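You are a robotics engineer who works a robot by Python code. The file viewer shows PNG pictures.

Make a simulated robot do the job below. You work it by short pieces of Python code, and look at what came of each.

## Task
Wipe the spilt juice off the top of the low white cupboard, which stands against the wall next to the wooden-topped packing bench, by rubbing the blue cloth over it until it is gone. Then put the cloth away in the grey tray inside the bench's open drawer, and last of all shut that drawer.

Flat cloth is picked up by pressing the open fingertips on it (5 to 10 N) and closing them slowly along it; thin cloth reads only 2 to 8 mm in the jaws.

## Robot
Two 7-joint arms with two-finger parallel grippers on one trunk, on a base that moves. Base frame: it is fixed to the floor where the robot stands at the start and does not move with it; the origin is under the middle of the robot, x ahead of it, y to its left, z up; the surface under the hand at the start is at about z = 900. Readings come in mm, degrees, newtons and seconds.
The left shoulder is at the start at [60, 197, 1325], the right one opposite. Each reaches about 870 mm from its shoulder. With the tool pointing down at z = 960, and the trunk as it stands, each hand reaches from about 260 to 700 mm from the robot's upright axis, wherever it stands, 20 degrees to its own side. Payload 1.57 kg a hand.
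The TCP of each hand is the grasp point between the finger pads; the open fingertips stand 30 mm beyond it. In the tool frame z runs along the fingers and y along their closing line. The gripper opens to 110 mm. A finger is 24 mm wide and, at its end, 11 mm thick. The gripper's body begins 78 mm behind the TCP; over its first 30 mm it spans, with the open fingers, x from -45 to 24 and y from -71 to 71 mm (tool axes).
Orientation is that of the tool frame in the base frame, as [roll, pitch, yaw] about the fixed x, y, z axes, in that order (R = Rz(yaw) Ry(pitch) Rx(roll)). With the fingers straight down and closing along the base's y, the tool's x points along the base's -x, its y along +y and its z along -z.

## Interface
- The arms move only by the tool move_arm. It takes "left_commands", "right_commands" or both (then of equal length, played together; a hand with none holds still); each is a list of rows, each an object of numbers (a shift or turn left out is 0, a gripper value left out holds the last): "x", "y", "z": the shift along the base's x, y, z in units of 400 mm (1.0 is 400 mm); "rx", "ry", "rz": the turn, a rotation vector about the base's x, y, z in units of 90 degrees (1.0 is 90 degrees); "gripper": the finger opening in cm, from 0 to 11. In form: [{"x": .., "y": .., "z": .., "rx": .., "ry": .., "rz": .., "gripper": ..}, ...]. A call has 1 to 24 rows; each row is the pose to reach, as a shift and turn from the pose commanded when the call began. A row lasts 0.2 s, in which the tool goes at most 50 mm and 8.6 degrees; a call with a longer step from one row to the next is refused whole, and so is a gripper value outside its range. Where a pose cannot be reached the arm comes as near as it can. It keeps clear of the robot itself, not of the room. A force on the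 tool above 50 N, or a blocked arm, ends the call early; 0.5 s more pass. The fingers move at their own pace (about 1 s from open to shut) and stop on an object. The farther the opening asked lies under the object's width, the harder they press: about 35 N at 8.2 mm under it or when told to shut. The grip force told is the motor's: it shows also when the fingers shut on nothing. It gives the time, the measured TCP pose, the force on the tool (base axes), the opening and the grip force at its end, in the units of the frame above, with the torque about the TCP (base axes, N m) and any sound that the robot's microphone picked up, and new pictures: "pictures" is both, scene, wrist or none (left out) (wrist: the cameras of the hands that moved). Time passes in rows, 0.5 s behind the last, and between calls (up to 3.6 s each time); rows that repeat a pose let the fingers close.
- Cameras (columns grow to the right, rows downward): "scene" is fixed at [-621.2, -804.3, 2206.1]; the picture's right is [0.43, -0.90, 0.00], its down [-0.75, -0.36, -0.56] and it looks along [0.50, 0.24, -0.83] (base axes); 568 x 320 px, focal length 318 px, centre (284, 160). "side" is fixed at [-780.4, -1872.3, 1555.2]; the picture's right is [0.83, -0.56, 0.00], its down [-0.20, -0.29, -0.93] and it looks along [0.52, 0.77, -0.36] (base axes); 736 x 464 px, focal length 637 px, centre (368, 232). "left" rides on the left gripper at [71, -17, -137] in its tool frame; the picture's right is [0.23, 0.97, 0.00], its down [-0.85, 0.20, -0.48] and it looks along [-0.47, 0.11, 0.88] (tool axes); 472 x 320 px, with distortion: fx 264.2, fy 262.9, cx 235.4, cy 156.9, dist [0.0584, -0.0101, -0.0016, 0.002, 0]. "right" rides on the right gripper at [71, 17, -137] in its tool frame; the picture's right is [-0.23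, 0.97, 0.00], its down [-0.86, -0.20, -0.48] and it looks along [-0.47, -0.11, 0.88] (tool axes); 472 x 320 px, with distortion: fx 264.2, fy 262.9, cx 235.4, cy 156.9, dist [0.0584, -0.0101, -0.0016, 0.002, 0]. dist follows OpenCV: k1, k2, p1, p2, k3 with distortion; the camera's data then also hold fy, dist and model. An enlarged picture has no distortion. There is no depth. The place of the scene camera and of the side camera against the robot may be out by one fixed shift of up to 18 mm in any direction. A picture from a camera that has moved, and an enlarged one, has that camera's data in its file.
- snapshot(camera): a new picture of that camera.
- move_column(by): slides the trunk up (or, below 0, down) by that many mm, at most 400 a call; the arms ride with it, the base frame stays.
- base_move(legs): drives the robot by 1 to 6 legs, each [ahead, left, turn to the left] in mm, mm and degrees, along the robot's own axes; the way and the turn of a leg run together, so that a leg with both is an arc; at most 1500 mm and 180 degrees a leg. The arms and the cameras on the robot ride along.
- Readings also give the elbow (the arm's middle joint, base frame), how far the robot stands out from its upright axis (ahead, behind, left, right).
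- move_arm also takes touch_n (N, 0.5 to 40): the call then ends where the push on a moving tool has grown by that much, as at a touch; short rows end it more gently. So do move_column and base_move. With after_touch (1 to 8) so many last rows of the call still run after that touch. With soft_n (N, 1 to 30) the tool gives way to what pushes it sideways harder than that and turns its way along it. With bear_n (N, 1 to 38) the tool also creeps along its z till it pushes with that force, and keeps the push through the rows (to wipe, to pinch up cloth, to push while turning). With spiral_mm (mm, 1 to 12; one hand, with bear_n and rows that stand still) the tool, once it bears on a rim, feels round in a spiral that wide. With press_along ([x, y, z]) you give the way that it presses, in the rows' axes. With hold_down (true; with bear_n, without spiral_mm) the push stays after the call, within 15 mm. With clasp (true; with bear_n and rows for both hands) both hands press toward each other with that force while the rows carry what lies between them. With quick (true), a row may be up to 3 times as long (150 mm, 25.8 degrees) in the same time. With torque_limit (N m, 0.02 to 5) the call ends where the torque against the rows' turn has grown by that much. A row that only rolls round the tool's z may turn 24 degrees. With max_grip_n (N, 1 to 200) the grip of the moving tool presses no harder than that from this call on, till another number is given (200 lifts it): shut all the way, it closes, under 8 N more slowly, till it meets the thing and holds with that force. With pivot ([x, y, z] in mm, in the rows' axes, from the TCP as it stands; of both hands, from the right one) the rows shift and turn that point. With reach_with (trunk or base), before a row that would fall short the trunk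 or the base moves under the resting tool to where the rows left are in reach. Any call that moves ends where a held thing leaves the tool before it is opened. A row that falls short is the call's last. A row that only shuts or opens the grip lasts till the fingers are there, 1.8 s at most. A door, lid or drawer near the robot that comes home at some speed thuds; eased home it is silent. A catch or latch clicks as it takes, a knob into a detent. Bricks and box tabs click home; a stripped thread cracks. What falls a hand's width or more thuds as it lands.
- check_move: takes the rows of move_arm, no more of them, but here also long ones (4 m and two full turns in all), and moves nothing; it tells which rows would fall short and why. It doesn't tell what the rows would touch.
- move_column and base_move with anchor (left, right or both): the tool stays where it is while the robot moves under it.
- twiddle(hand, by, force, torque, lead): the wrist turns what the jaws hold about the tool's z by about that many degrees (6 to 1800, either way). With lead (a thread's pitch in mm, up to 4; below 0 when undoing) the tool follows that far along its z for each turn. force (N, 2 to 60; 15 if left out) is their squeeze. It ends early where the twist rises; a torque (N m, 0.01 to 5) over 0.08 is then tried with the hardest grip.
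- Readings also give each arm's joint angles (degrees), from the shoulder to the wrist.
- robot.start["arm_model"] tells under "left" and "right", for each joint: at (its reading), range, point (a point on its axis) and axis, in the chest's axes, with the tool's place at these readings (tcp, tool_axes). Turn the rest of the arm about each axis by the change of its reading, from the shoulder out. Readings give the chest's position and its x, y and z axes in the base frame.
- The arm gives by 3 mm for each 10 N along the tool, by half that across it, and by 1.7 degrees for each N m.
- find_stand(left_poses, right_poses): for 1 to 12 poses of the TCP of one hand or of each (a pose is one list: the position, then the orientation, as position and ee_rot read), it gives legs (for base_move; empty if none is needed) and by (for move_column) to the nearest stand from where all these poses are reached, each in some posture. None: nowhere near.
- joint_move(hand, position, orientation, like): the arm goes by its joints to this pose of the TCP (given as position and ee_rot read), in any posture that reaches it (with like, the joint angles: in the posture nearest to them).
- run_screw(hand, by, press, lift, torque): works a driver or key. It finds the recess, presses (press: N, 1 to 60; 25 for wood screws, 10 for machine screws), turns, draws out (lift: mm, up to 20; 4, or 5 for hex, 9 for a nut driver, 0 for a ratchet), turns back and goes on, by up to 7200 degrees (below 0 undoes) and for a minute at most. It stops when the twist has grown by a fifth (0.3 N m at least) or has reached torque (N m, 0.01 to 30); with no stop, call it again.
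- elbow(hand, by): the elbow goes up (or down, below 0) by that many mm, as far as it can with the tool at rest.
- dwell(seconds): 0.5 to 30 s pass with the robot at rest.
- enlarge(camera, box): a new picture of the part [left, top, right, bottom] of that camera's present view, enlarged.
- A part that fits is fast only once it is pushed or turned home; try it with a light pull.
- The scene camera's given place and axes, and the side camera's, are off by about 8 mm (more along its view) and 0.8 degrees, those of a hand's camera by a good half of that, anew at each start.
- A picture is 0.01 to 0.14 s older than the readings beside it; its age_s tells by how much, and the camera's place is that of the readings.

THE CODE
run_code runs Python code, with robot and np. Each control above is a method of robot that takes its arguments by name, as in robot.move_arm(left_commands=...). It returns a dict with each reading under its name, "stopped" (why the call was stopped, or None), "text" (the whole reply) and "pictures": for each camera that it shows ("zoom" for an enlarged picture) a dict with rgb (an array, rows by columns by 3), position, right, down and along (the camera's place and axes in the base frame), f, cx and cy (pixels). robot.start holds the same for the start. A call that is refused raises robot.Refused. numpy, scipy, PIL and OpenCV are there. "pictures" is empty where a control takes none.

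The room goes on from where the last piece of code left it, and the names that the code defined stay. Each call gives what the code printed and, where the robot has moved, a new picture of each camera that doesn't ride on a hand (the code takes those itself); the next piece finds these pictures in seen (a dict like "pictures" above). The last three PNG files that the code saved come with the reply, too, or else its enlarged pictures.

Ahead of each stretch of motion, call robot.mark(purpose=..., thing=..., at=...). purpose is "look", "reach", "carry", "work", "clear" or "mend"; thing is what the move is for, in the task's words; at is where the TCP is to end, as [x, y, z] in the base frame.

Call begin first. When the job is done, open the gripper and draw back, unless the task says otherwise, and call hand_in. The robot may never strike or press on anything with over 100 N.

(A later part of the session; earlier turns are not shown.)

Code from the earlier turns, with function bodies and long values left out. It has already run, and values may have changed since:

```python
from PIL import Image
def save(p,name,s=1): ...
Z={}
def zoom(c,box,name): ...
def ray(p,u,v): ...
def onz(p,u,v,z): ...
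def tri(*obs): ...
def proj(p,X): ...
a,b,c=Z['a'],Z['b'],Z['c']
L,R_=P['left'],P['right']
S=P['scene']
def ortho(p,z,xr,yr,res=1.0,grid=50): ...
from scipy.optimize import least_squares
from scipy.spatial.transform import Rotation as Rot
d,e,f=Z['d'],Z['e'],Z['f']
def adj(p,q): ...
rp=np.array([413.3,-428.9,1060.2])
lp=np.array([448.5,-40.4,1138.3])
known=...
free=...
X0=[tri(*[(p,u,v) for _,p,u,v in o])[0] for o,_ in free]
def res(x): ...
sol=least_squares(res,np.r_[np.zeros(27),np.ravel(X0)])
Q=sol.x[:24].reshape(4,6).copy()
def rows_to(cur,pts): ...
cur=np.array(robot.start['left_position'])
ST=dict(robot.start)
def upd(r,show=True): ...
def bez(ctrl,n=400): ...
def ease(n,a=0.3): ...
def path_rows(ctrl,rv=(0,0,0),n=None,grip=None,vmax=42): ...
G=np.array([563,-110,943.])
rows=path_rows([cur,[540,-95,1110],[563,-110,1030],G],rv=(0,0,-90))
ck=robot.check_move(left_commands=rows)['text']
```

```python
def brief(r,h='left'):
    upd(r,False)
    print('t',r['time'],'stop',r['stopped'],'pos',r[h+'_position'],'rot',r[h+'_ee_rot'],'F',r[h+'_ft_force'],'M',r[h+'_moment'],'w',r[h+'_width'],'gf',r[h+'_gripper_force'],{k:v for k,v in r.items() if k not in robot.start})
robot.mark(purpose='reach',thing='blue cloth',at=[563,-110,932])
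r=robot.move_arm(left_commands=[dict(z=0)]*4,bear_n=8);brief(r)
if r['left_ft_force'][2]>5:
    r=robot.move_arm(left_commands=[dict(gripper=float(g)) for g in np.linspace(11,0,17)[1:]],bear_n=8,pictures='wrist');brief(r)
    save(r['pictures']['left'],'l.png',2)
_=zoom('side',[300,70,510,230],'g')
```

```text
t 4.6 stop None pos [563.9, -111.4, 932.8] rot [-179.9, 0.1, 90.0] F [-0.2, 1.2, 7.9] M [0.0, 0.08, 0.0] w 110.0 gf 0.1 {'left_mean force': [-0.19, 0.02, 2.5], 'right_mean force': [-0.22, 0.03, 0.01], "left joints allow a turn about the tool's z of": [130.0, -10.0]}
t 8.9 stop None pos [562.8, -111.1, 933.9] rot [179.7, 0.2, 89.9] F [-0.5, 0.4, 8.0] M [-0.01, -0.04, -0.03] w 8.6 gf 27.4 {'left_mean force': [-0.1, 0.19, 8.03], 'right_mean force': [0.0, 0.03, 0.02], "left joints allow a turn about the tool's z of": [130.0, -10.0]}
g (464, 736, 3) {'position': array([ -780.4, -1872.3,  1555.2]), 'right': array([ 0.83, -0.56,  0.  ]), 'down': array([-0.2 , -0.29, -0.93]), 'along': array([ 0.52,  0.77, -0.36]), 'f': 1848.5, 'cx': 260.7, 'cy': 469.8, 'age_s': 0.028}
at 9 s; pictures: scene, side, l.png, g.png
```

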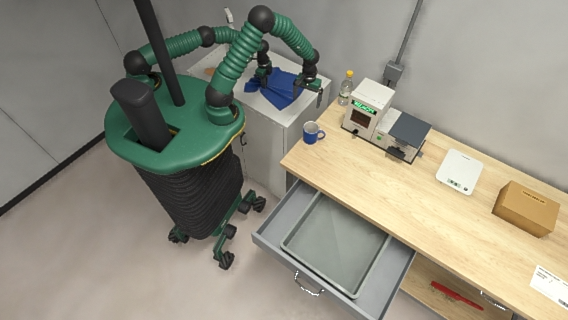

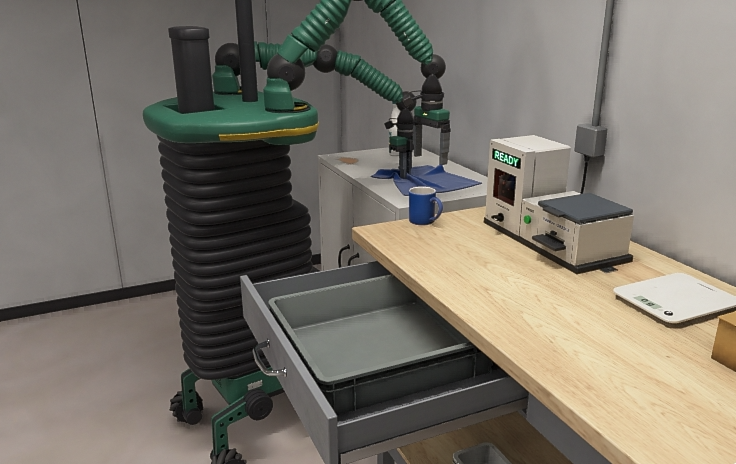

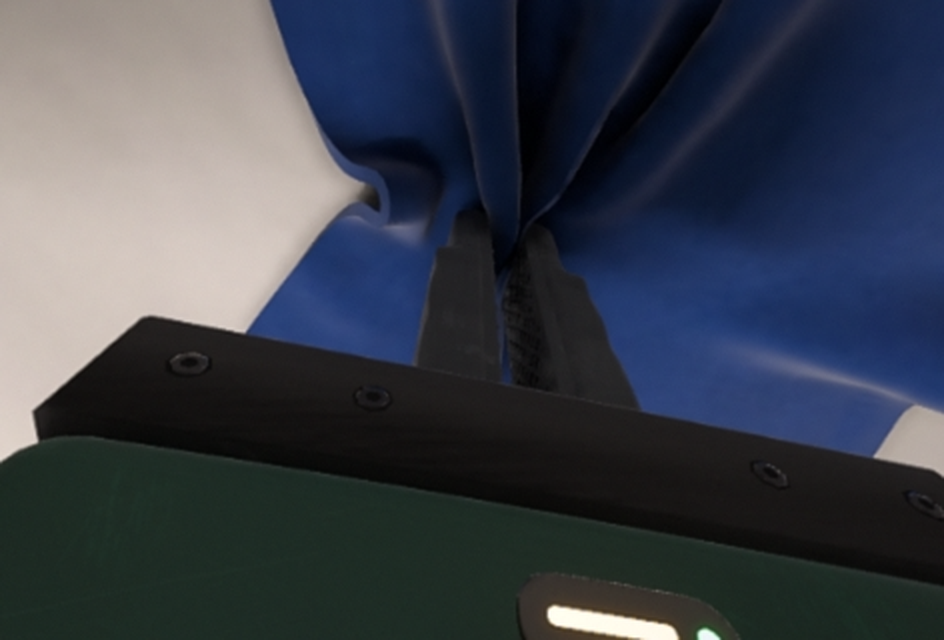

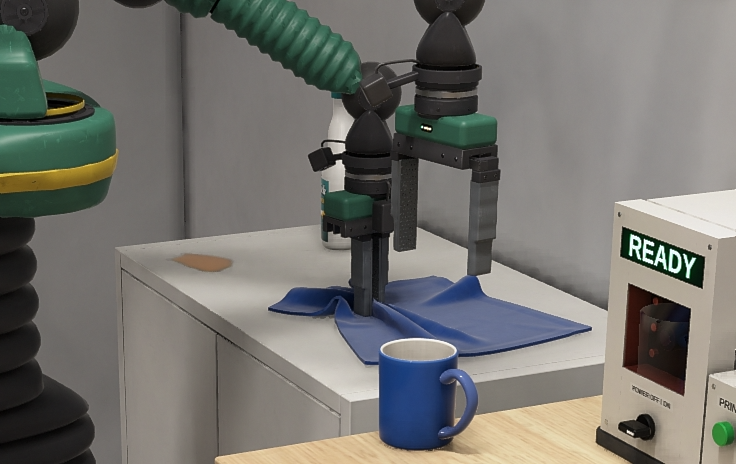

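```python
def zoom(c,box,name,s=1):
    p=robot.enlarge(camera=c,box=box)['pictures']['zoom']; Z[name]=p; save(p,name+'.png',s); return p
cur=np.array(ST['left_position'])
T=np.array([510,165,939.])
rows=path_rows([cur,cur+[-20,20,140],T+[0,-90,110],T],vmax=34)
ck=robot.check_move(left_commands=rows+rows_to(cur,[(510,305,930),(570,305,930),(570,165,930)]))['text'];print(len(rows),ck)
if 'every row' in ck:
    robot.mark(purpose='carry',thing='blue cloth',at=T.tolist())
    r=robot.move_arm(left_commands=rows,pictures='wrist');brief(r)
    save(r['pictures']['left'],'l.png',2)
    g=zoom('side',[290,90,460,210],'g')
    Image.fromarray(ortho(adj(g,Q[1]),903,(300,950),(-450,450))).save('ol.png')
```

```text
14 every row is in reach
t 12.1 stop None pos [510.2, 164.9, 938.1] rot [179.6, 0.2, 90.0] F [0.4, -1.2, 6.1] M [-0.18, -0.05, 0.0] w 8.6 gf 28.0 {"left joints allow a turn about the tool's z of": [130.0, -220.0]}
at 12 s; pictures: scene, side, l.png, g.png, ol.png
```

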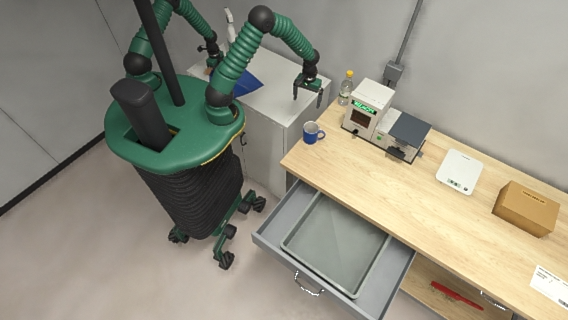

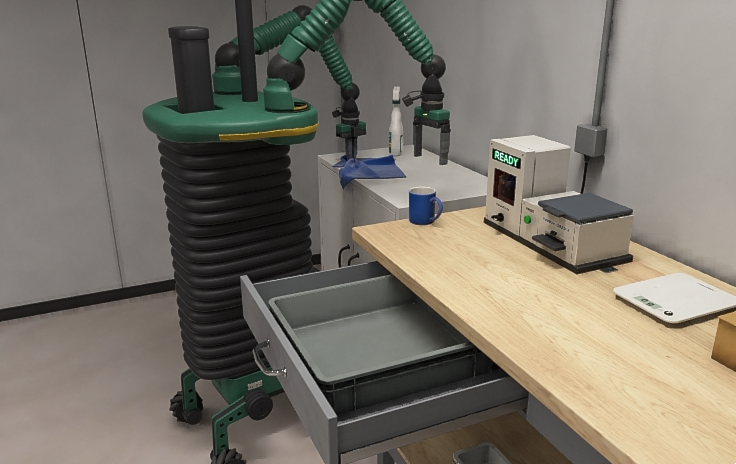

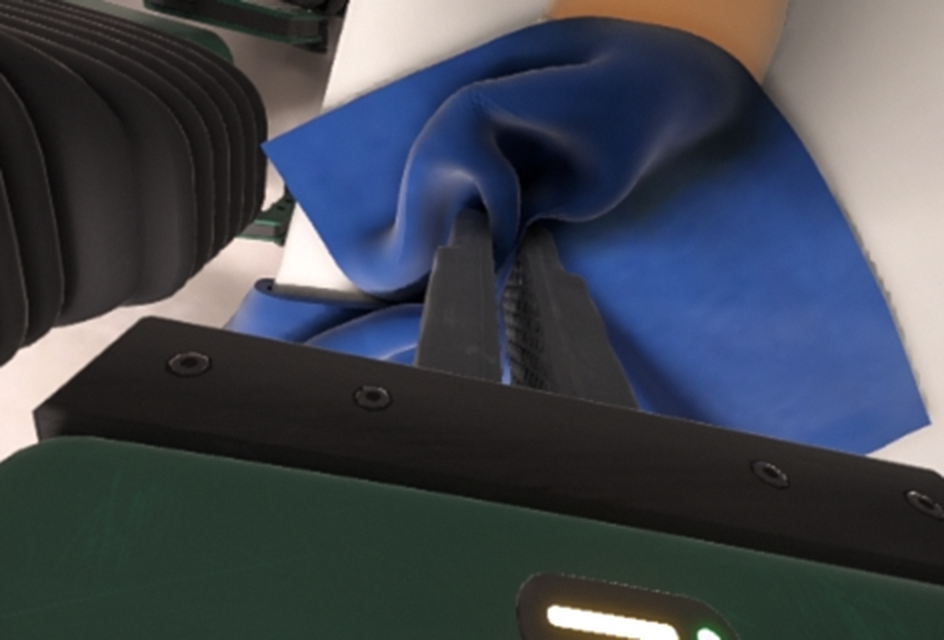

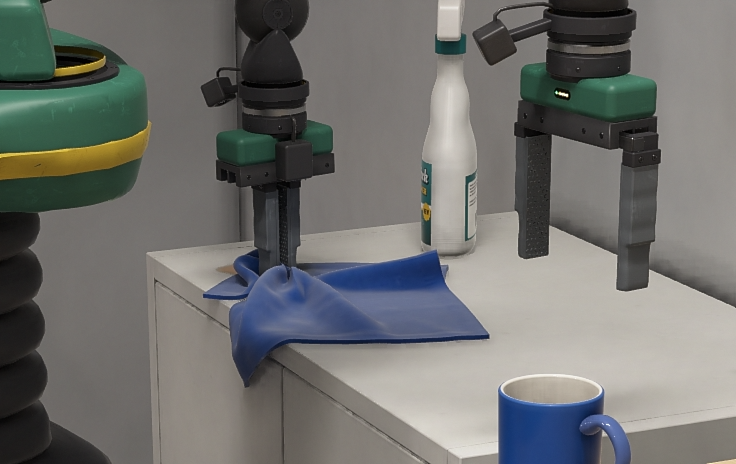

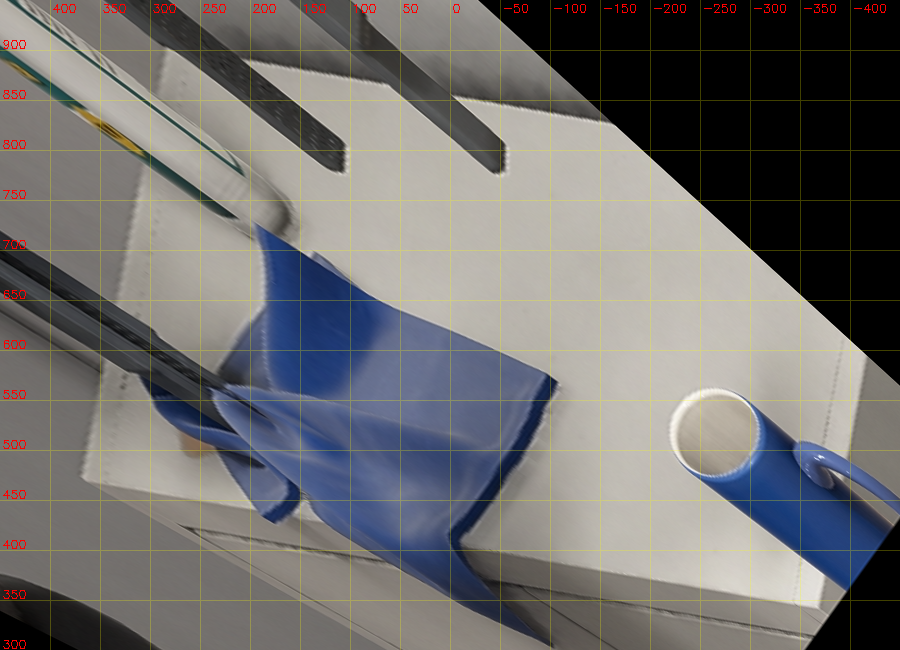

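```python
cur=np.array(ST['left_position'])
def rub(cur,xs,ys,n=6,turn=0):
    pts=[];p=np.array(cur[:2],float)
    for x,y in zip(xs,ys):
        for k in range(1,n+1):
            t=k/n;w=0.5*t+0.5*(1-np.cos(np.pi*t))/2;wx=min(1,t*3)
            pts.append((p[0]+(x-p[0])*wx,p[1]+(y-p[1])*w,cur[2]))
        p=np.array([x,y],float)
    rows=rows_to(cur,pts)
    for i,r in enumerate(rows): r['rz']=turn/90*min(1,(i+1)/n)
    return rows
rows=rub(cur,[510,528,546,563],[303,168,303,168],turn=-25)
ck=robot.check_move(left_commands=rows)['text'];print(ck)
if 'every row' in ck:
    robot.mark(purpose='work',thing='spilt juice',at=[563,168,936])
    r=robot.move_arm(left_commands=rows,bear_n=10,pictures='wrist');brief(r)
    save(r['pictures']['left'],'l.png',2)
    g=zoom('side',[290,90,460,210],'g');h=zoom('scene',[170,10,300,110],'h')
```

```text
every row is in reach
t 17.4 stop None pos [564.5, 171.3, 937.7] rot [179.9, -0.4, 65.3] F [-0.2, 3.5, 8.5] M [0.01, 0.0, 0.13] w 8.6 gf 27.4 {"left joints allow a turn about the tool's z of": [100.0, -290.0]}
at 18 s; pictures: scene, side, l.png, g.png, h.png
```

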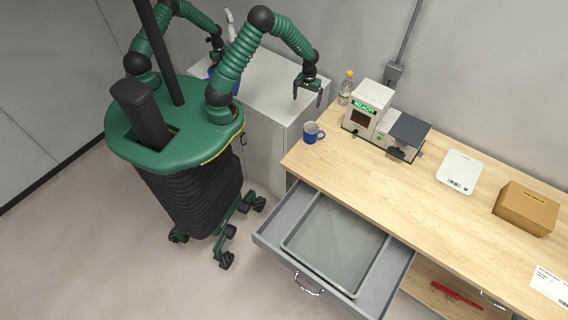

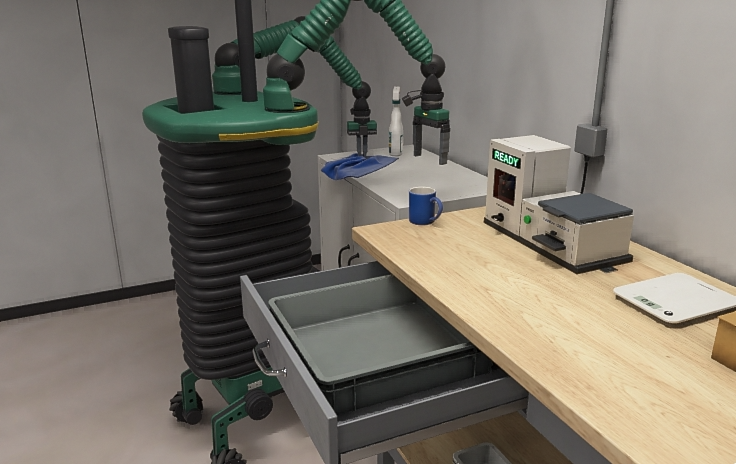

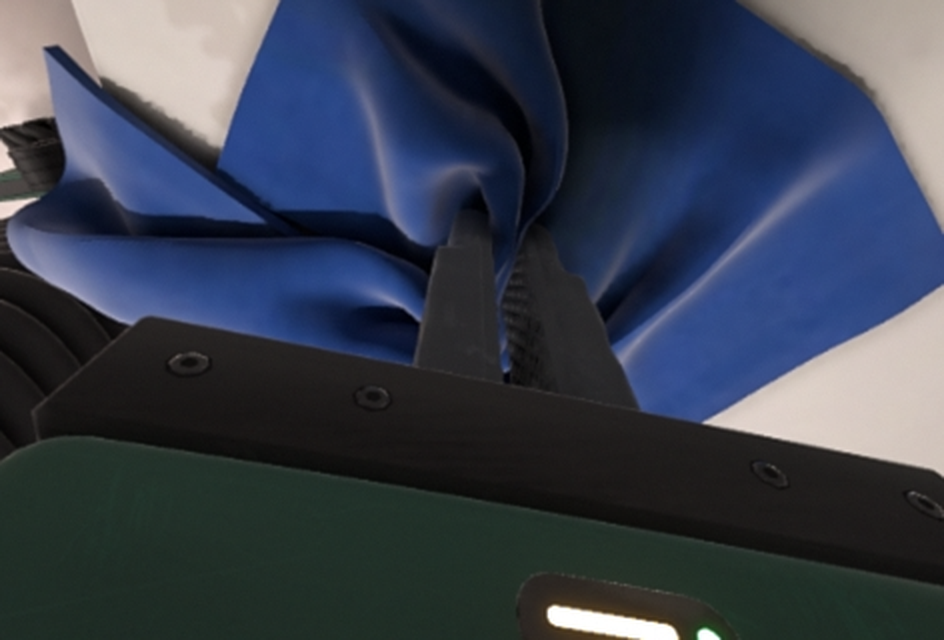

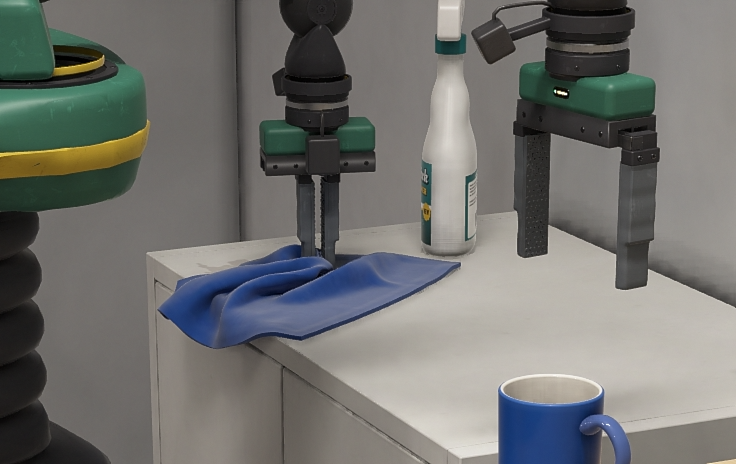

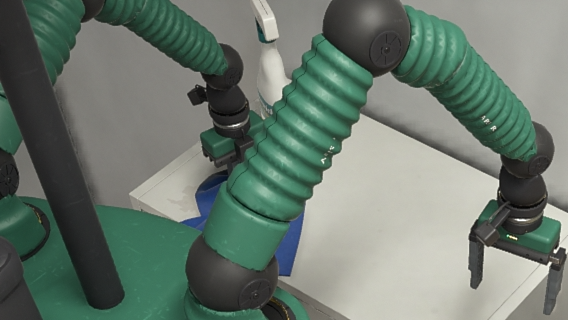

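```python
cur=np.array(ST['left_position'])
rows=rub(cur,[560,540,522,505],[303,168,303,165])
robot.mark(purpose='work',thing='spilt juice',at=[505,165,936])
r=robot.move_arm(left_commands=rows,bear_n=10,pictures='wrist');brief(r)
save(r['pictures']['left'],'l.png',2)
g=zoom('side',[290,90,460,210],'g');h=zoom('scene',[170,10,300,110],'h')
```

```text
t 23.0 stop None pos [502.8, 165.6, 937.5] rot [-179.9, -0.4, 65.4] F [-0.7, 3.4, 10.1] M [-0.02, 0.0, 0.14] w 8.6 gf 27.8 {"left joints allow a turn about the tool's z of": [110.0, -240.0]}
at 23 s; pictures: scene, side, l.png, g.png, h.png
```

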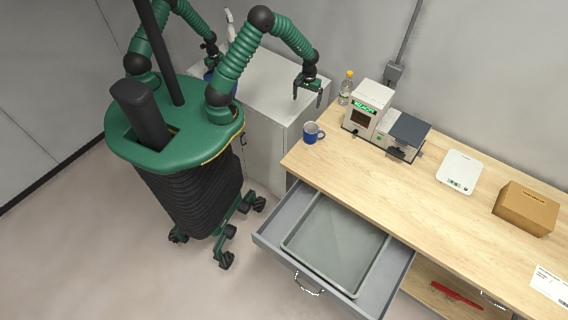

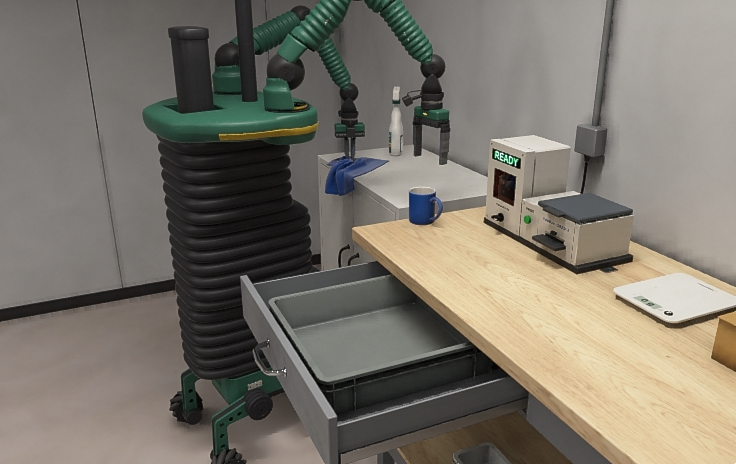

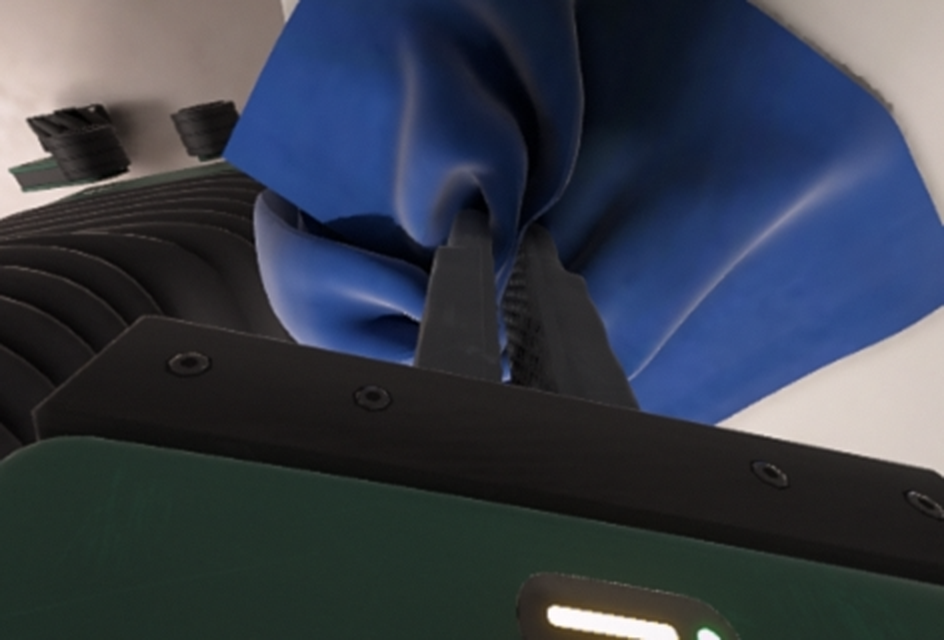

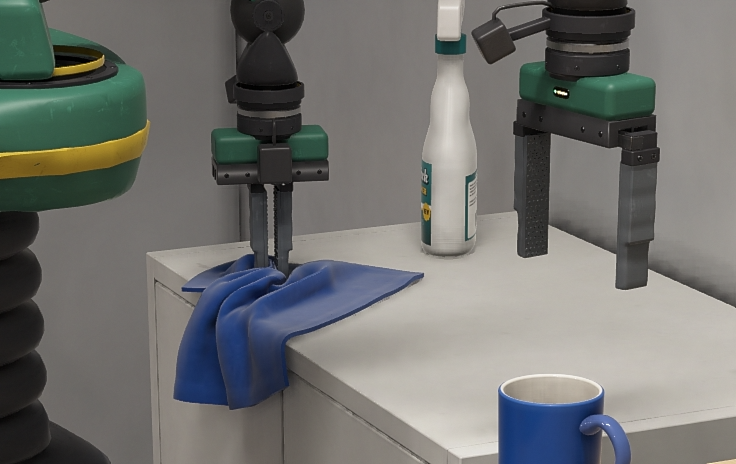

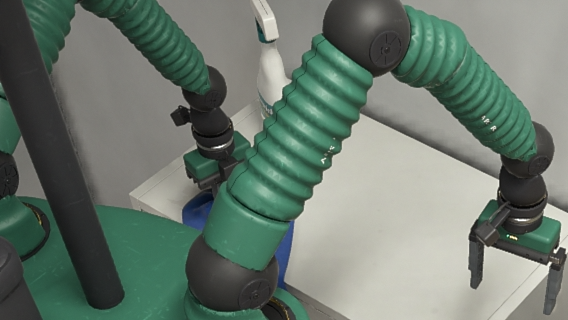

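```python
cur=np.array(ST['left_position'])
T=np.array([505,150,1250.])
rows=path_rows([cur,T],vmax=38)
ck=robot.check_move(left_commands=rows)['text'];print(len(rows),ck)
if 'every row' in ck:
    robot.mark(purpose='carry',thing='blue cloth',at=T.tolist())
    r=robot.move_arm(left_commands=rows,pictures='wrist');brief(r)
    PL=r['pictures']['left'];save(PL,'l.png',2)
    g=zoom('side',[305,120,428,197],'g',1.4);h=zoom('scene',[180,35,275,89],'h',1.6)
```

```text
11 every row is in reach
t 26.7 stop None pos [503.8, 146.8, 1248.1] rot [-179.9, -0.2, 65.3] F [-0.2, 0.2, -0.6] M [-0.03, -0.03, 0.12] w 8.6 gf 27.1 {"left joints allow a turn about the tool's z of": [110.0, -290.0]}
at 28 s; pictures: scene, side, l.png, g.png, h.png
```

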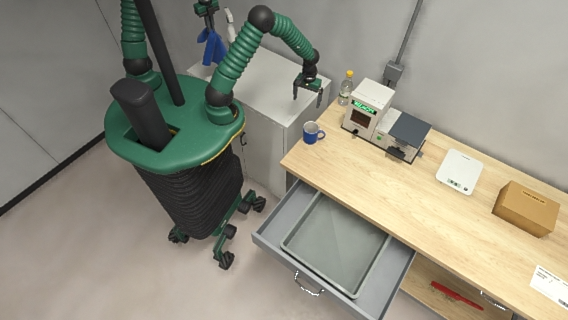

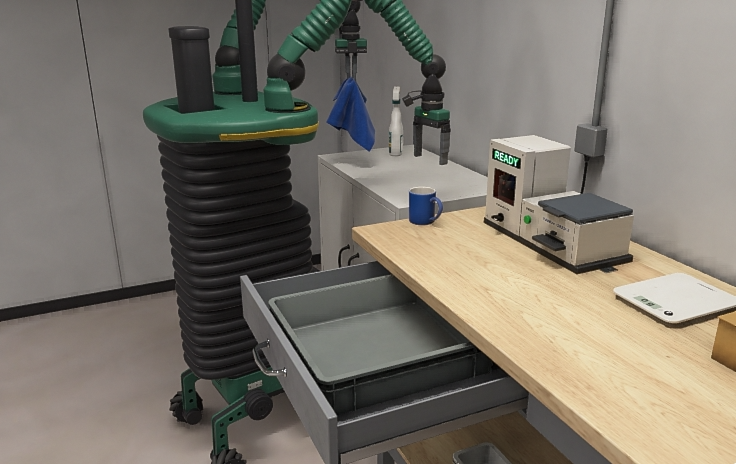

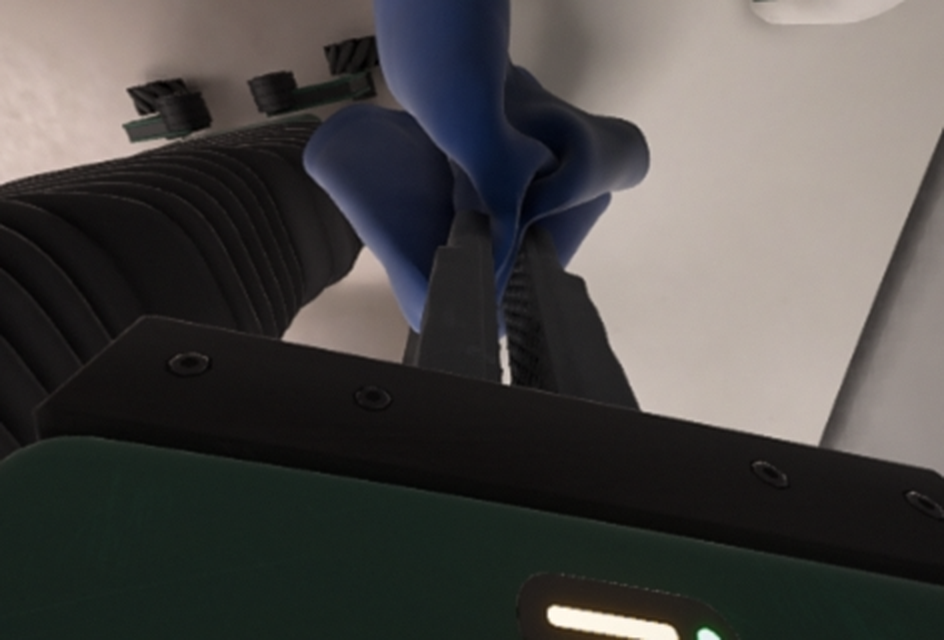

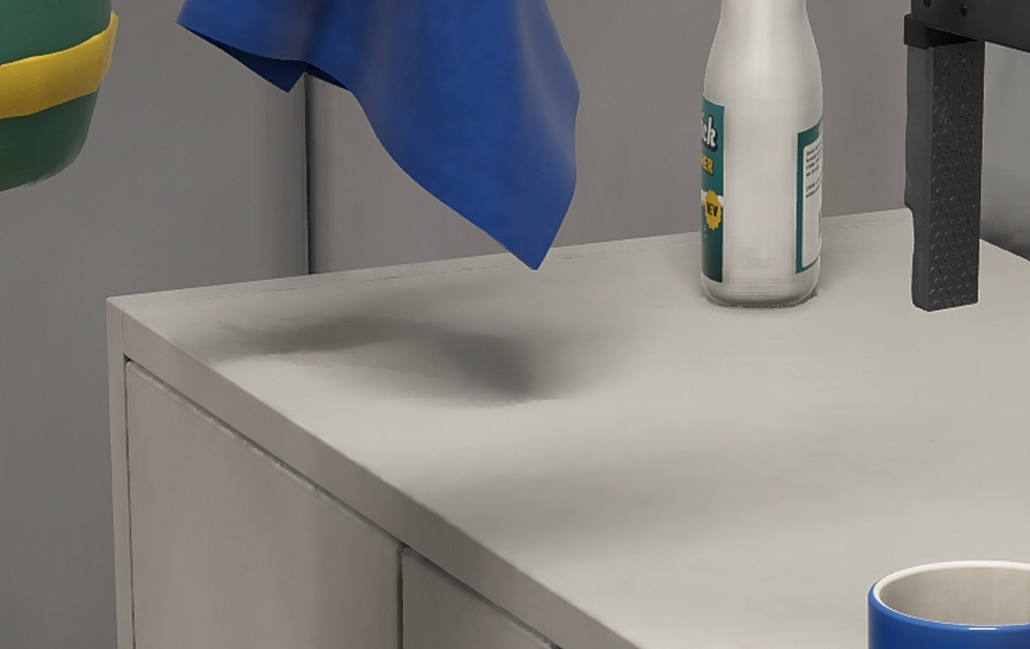

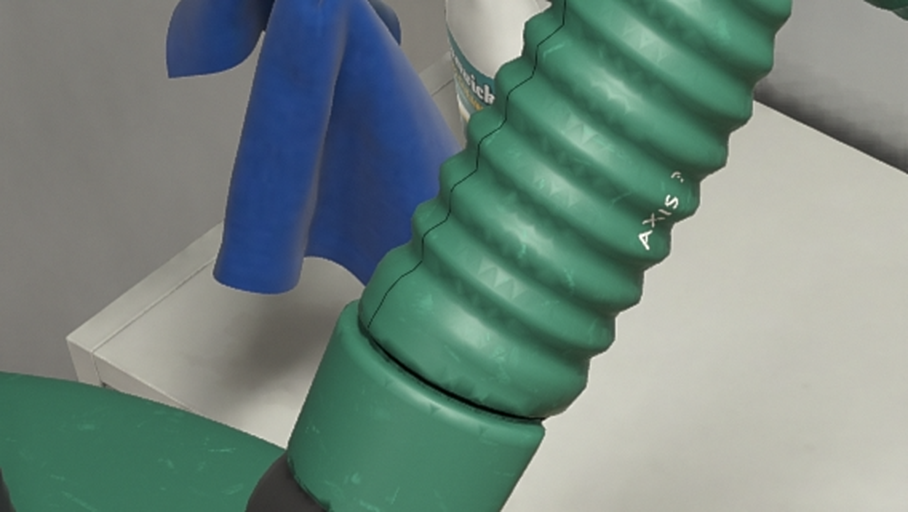

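```python
def avg(c,box,n=5):
    ps=[robot.enlarge(camera=c,box=box)['pictures']['zoom'] for _ in range(n)]
    p=dict(ps[0]);p['rgb']=np.mean([q['rgb'].astype(float) for q in ps],0);return p
def chroma(im,k=8):
    im=im.astype(float);m=im.mean(-1,keepdims=True);ch=(im-m)/np.maximum(m,20)
    ch=ch-np.median(ch.reshape(-1,3),0)
    return np.clip(150*(1+k*ch),0,255).astype(np.uint8)
g=avg('side',[305,120,428,197]);h=avg('scene',[180,35,275,89])
o1=ortho(adj(g,Q[1]),900,(400,720),(40,400),0.7,0);o2=ortho(adj(h,Q[0]),900,(400,720),(40,400),0.7,0);o0=ortho(adj(b,Q[1]),900,(400,720),(40,400),0.7,50)
st=lambda o:np.clip((o.astype(float)-80)*2,0,255).astype(np.uint8)
Image.fromarray(np.vstack([np.hstack([st(o0),st(o1),st(o2)]),np.hstack([chroma(o0),chroma(o1),chroma(o2)])])).save('ol.png')
```

```text
at 29 s; pictures: ol.png
```

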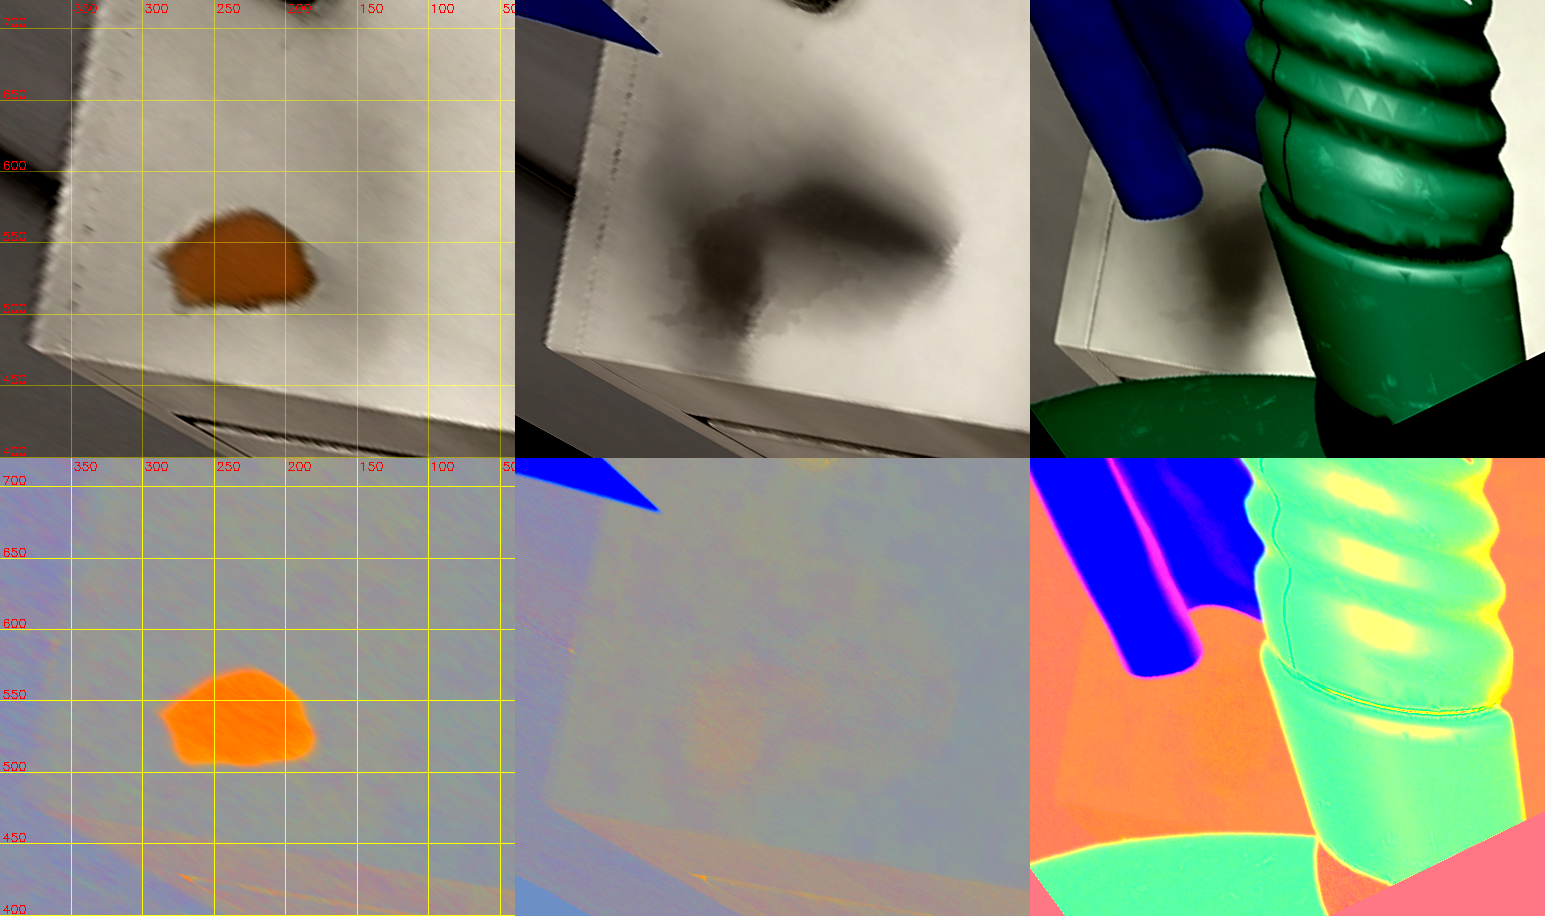

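```python
th=np.radians(-10);U=np.array([np.cos(th),np.sin(th),0]);V=np.array([-np.sin(th),np.cos(th),0]);F=np.array([-287,-769,0.])
uvz=lambda X:np.array([(X-F)@U,(X-F)@V,X[2]]).round(0)
W=lambda u,v,z:F+u*U+v*V+np.array([0,0,z])
fa,ca=adj(f,Q[0]),adj(c,Q[1])
def onpl(p,u,v,n,d0):
    o,d=ray(p,u,v);return o+d*(d0-(o-F)@n)/(d@n)
print('front TL',uvz(tri((fa,232/2,292/2),(ca,84,107))[0]))
for n,px in [('front BL',(90,185)),('front TR',(250,378)),('front TL',(84,107))]:print(n,uvz(onpl(ca,*px,U,0)))
print('handle',uvz(onz(fa,450/2,518/2,800)))
print('tray NL',uvz(tri((fa,350/2,338/2),(ca,139,153))[0]),'NR',uvz(tri((fa,648/2,555/2),(ca,243,306))[0]))
print('tray rim far L',uvz(onz(fa,505/2,128/2,845)),'far R',uvz(onz(fa,790/2,303/2,845)))
print('tray floor far-left',uvz(onpl(ca,415,157,V,160)),uvz(onpl(ca,190,207,V,160)))
print('next drawer front lower-left',uvz(onpl(ca,627,378,V,-322)),uvz(onpl(ca,632,330,V,-322)))
print('bench edge',uvz(onz(fa,347/2,12/2,900)),uvz(onz(ca,736,362,900)),'under',uvz(onpl(ca,298,37,U,353)))
def Rof(e):return Rot.from_euler('xyz',e,degrees=True)
def pose_rows(poses,h='left'):
    p0=np.array(ST[h+'_position']);R0=Rof(ST[h+'_ee_rot']);out=[]
    for p,Rm in poses:
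        q=(np.array(p)-p0)/400;r=np.degrees((Rm*R0.inv()).as_rotvec())/90
        out.append({k:round(float(v),5) for k,v in zip(('x','y','z','rx','ry','rz'),np.r_[q,r])})
    return out
def tip(p,t,yaw=90):
    Rm=Rot.from_rotvec([0,-np.radians(t),0])*Rof([180,0,yaw]);return (np.array(p)-Rm.apply([0,0,30]),Rm)
dz=130
ps=[tip((590,70,1088+dz),0,65),tip((590,70,790+dz),0,65),tip((560,90,920+dz),0,75),tip((400,170,900+dz),15),tip((395,170,815+dz),15)]+[tip((410+400*k/5,170,815+dz),15+35*k/5) for k in range(6)]
print(robot.check_move(left_commands=pose_rows(ps))['text'])
```

```text
front TL [  3. 317. 860.]
front BL [  0. 311. 744.]
front TR [  -0. -328.  866.]
front TL [ -0. 303. 866.]
handle [-39.  -4. 800.]
tray NL [ 41. 184. 844.] NR [  42. -186.  841.]
tray rim far L [358. 186. 845.] far R [ 359. -186.  845.]
tray floor far-left [426. 160. 764.] [ 97. 160. 764.]
next drawer front lower-left [ 428. -322.  725.] [ 429. -322.  786.]
bench edge [351. 417. 900.] [ 373. -525.  900.] under [353. 405. 869.]
every row is in reach
at 29 s; pictures: scene, side
```

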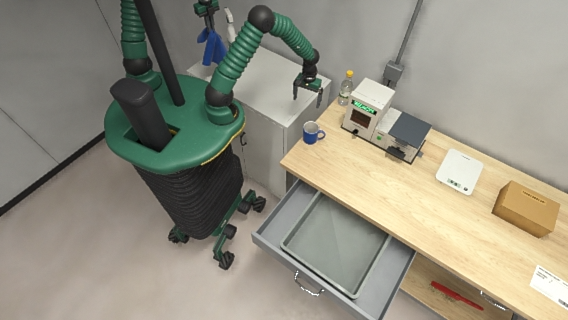

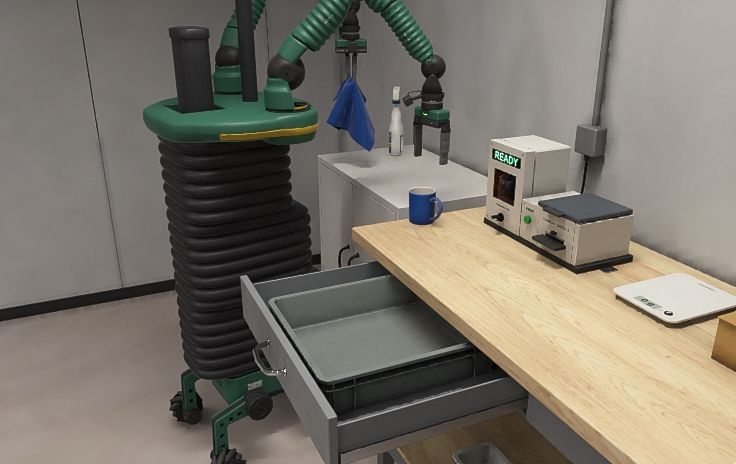

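```python
goal=W(-415,-60,0);x0,y0,h0=ST['robot x, y, heading']
mid=np.array([-612,-205.])
def leg(p,q,h,turn):
    a_=np.radians(h+turn/2);d=np.array(q[:2])-np.array(p[:2])
    return [round(float(d@[np.cos(a_),np.sin(a_)]),1),round(float(d@[-np.sin(a_),np.cos(a_)]),1),turn]
legs=[leg((x0,y0),mid,h0,0),leg(mid,goal,h0,-10-h0)];print(legs)
robot.mark(purpose='carry',thing='blue cloth',at=W(-415+504,-60+145,1248).round().tolist())
r=upd(robot.base_move(legs=legs))
PL=robot.snapshot(camera='left')['pictures']['left'];save(PL,'l.png',2)
g=zoom('side',[305,120,428,197],'g',1.4);h=zoom('scene',[180,35,275,89],'h',1.6)
```

```text
[[-612.2, -204.7, 0], [-46.7, -557.0, -10.2]]
time: 36.4
left_position: [-191.1, -705.0, 1247.6]
left_ee_rot: [-179.7, -0.1, 54.8]
left_ft_force: [0.4, -1.1, -0.5]
left_moment: [-0.01, 0.02, 0.15]
left_width: 8.6
left_gripper_force: 27.2
left_joint angles: [19.9, 25.8, 34.5, 94.0, -15.9, 65.2, -96.3]
left_elbow: [-455.5, -568.6, 1593.0]
right_position: [-381.9, -1255.7, 1088.8]
right_ee_rot: [179.9, -0.1, 169.9]
right_ft_force: [-0.1, -0.3, -1.2]
right_moment: [0.02, -0.02, 0.0]
right_width: 109.8
right_gripper_force: 0.1
right_joint angles: [26.6, 34.9, -8.4, 108.3, 8.1, 37.4, -40.0]
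right_elbow: [-524.9, -1091.9, 1559.8]
trunk travel left (down, up): [-820.0, 170.0]
robot x, y, heading: [-711.6, -759.5, -10.2]
stands out: [566.0, 321.0, 300.0, 502.0]
chest position: [-709.9, -762.1, 1323.7]
chest axes: [[0.9841, -0.1776, -0.0024], [0.1776, 0.9841, 0.0016], [0.0021, -0.002, 1.0]]
at 38 s; pictures: scene, side, l.png, g.png, h.png
```

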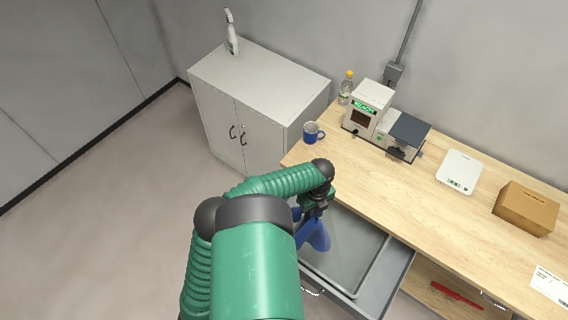

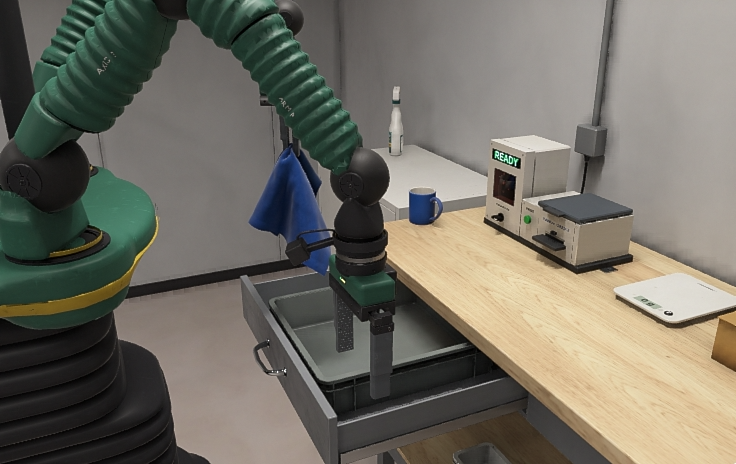

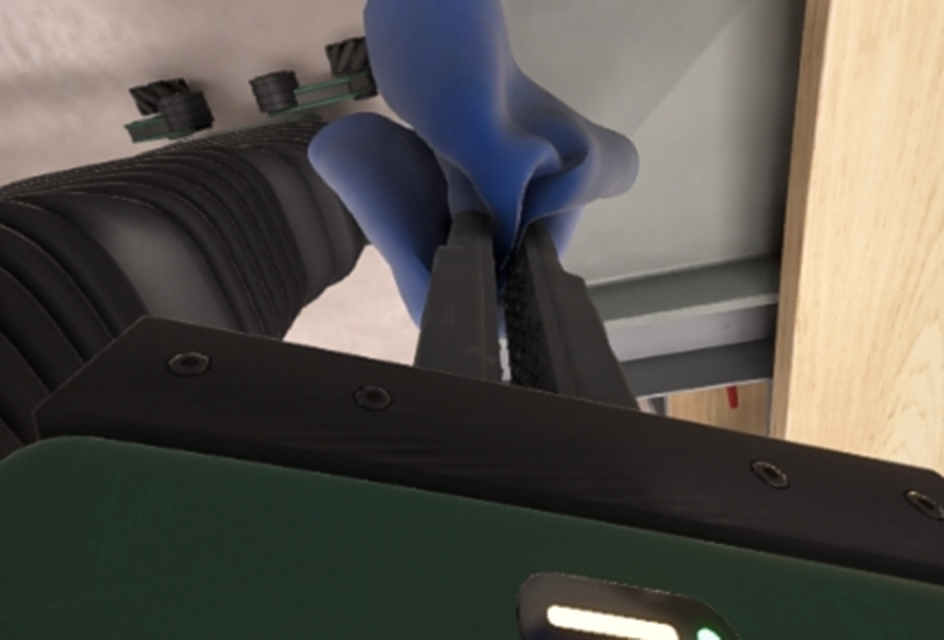

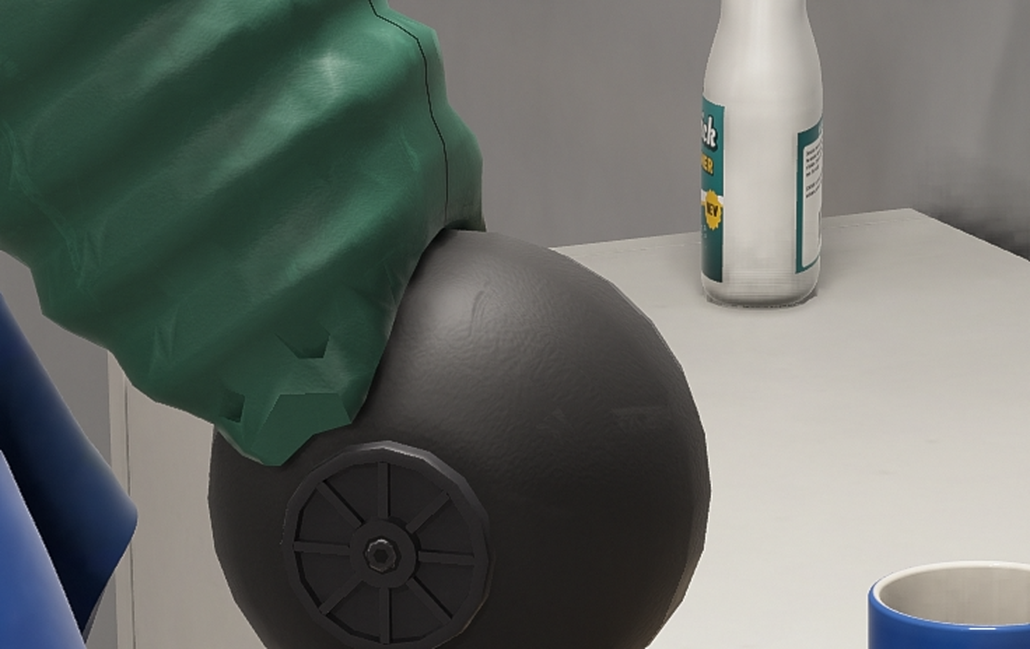

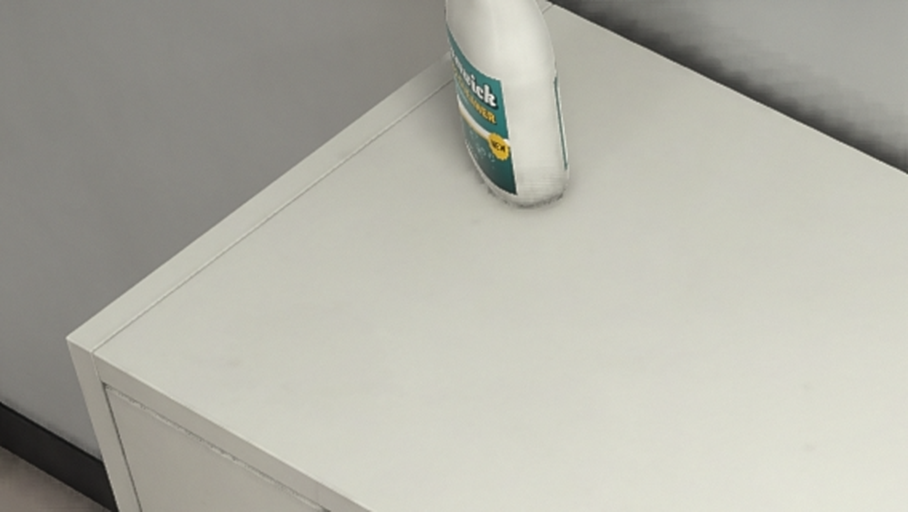

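```python
g=zoom('side',[200,120,500,330],'g',1.4);h=zoom('scene',[260,170,420,300],'h',1.8)
print(uvz(np.array(ST['left_position'])),uvz(np.array(ST['right_position'])))
for px in [(830,0),(786,430)]:print('bench edge',uvz(onz(PL,px[0]/2,px[1]/2,900)))
for px in [(610,320),(775,297)]:print('tray rim',uvz(onz(PL,px[0]/2,px[1]/2,843)))
PR=robot.snapshot(camera='right')['pictures']['right'];save(PR,'r.png',2)
```

```text
[  83.   80. 1248.] [  -9. -496. 1089.]
bench edge [367. 108. 900.]
bench edge [ 367. -328.  900.]
tray rim [ 194. -175.  843.]
tray rim [ 375. -183.  843.]
at 44 s; pictures: g.png, h.png, r.png
```

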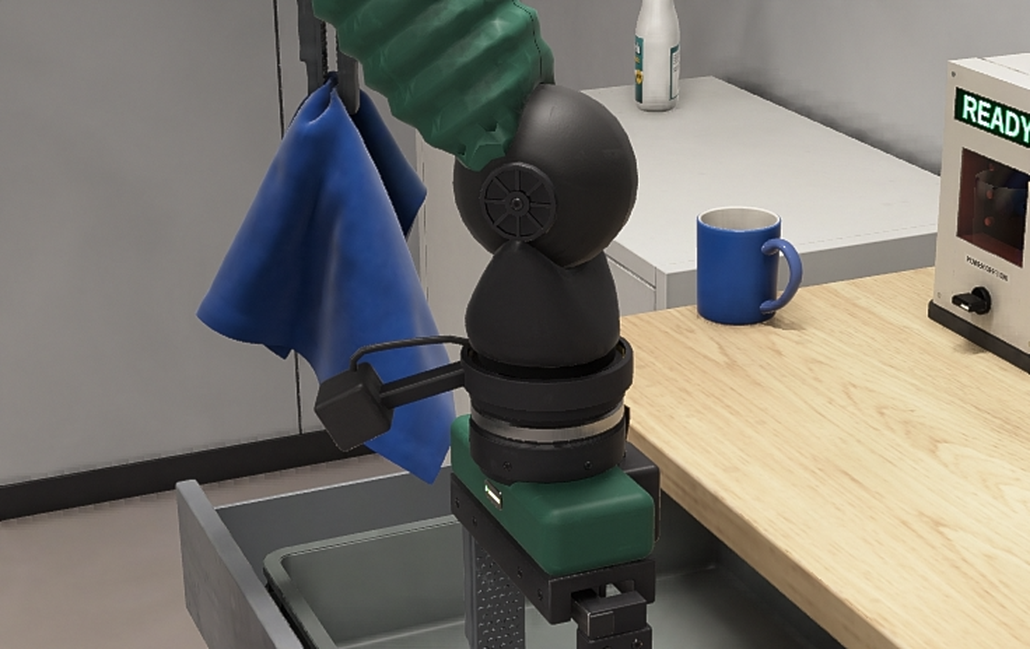

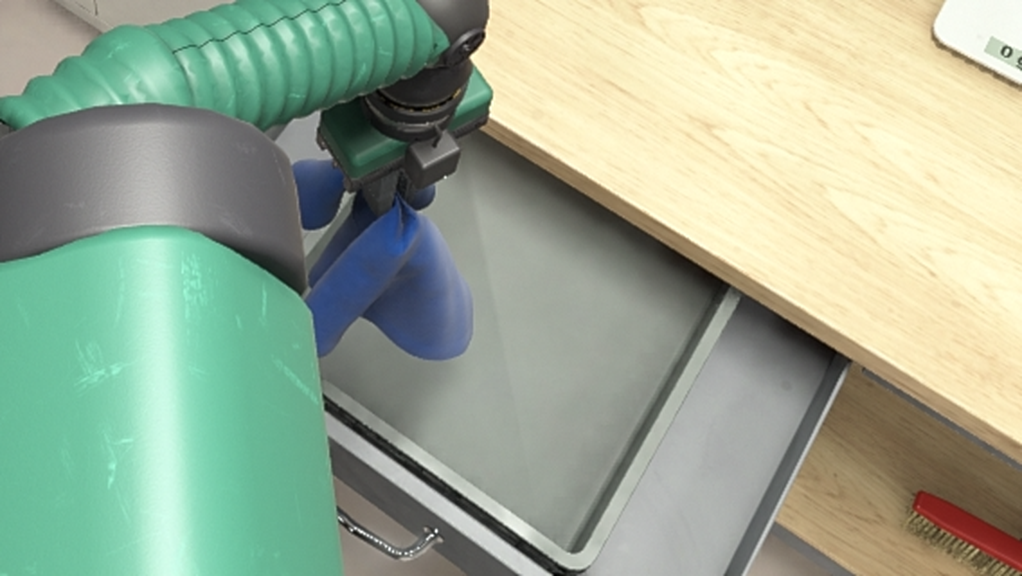

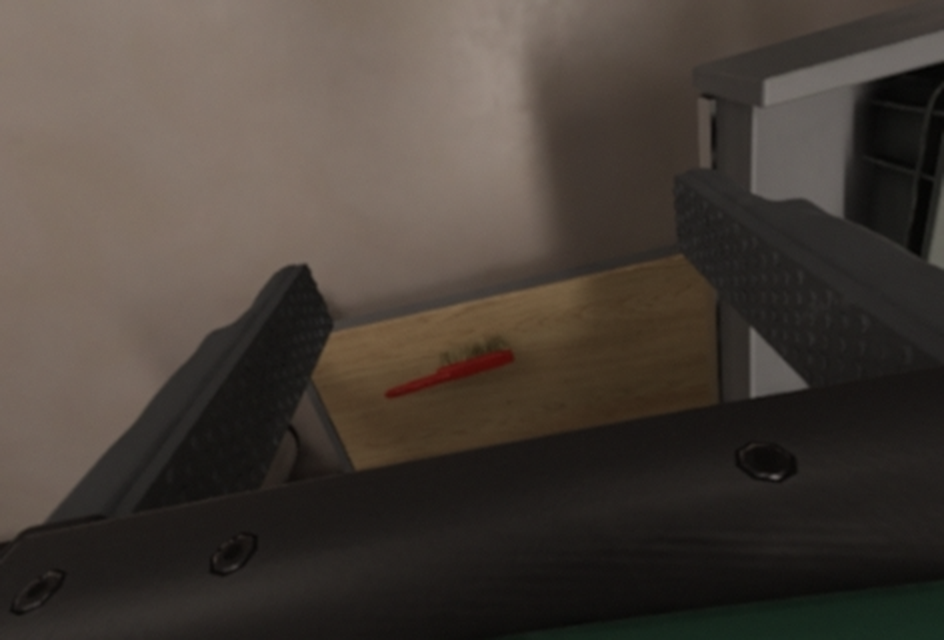

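```python
T=W(215,35,828)
robot.mark(purpose='carry',thing='blue cloth',at=T.round().tolist())
r=robot.move_column(by=-150);brief(r)
cur=np.array(ST['left_position'])
rows=path_rows([cur,W(215,15,cur[2]),W(210,15,1010),T],vmax=30)
ck=robot.check_move(left_commands=rows)['text'];print(len(rows),ck)
if 'every row' in ck and not r['stopped']:
    r=robot.move_arm(left_commands=rows,pictures='wrist');brief(r)
    PL=r['pictures']['left'];save(PL,'l.png',2)
g=zoom('side',[220,220,560,464],'g',1.4);h=zoom('scene',[260,170,420,300],'h',1.8)
```

```text
t 46.3 stop None pos [-190.6, -702.7, 1097.9] rot [-179.8, -0.1, 54.8] F [0.4, -0.5, -0.9] M [-0.01, 0.0, 0.11] w 8.6 gf 27.6 {}
16 every row is in reach
t 51.0 stop None pos [-69.4, -773.7, 829.1] rot [-179.7, 0.0, 55.0] F [-0.6, 0.8, -0.8] M [0.0, -0.03, 0.11] w 8.6 gf 27.5 {"left joints allow a turn about the tool's z of": [80.0, -290.0]}
at 51 s; pictures: scene, side, l.png, g.png, h.png
```

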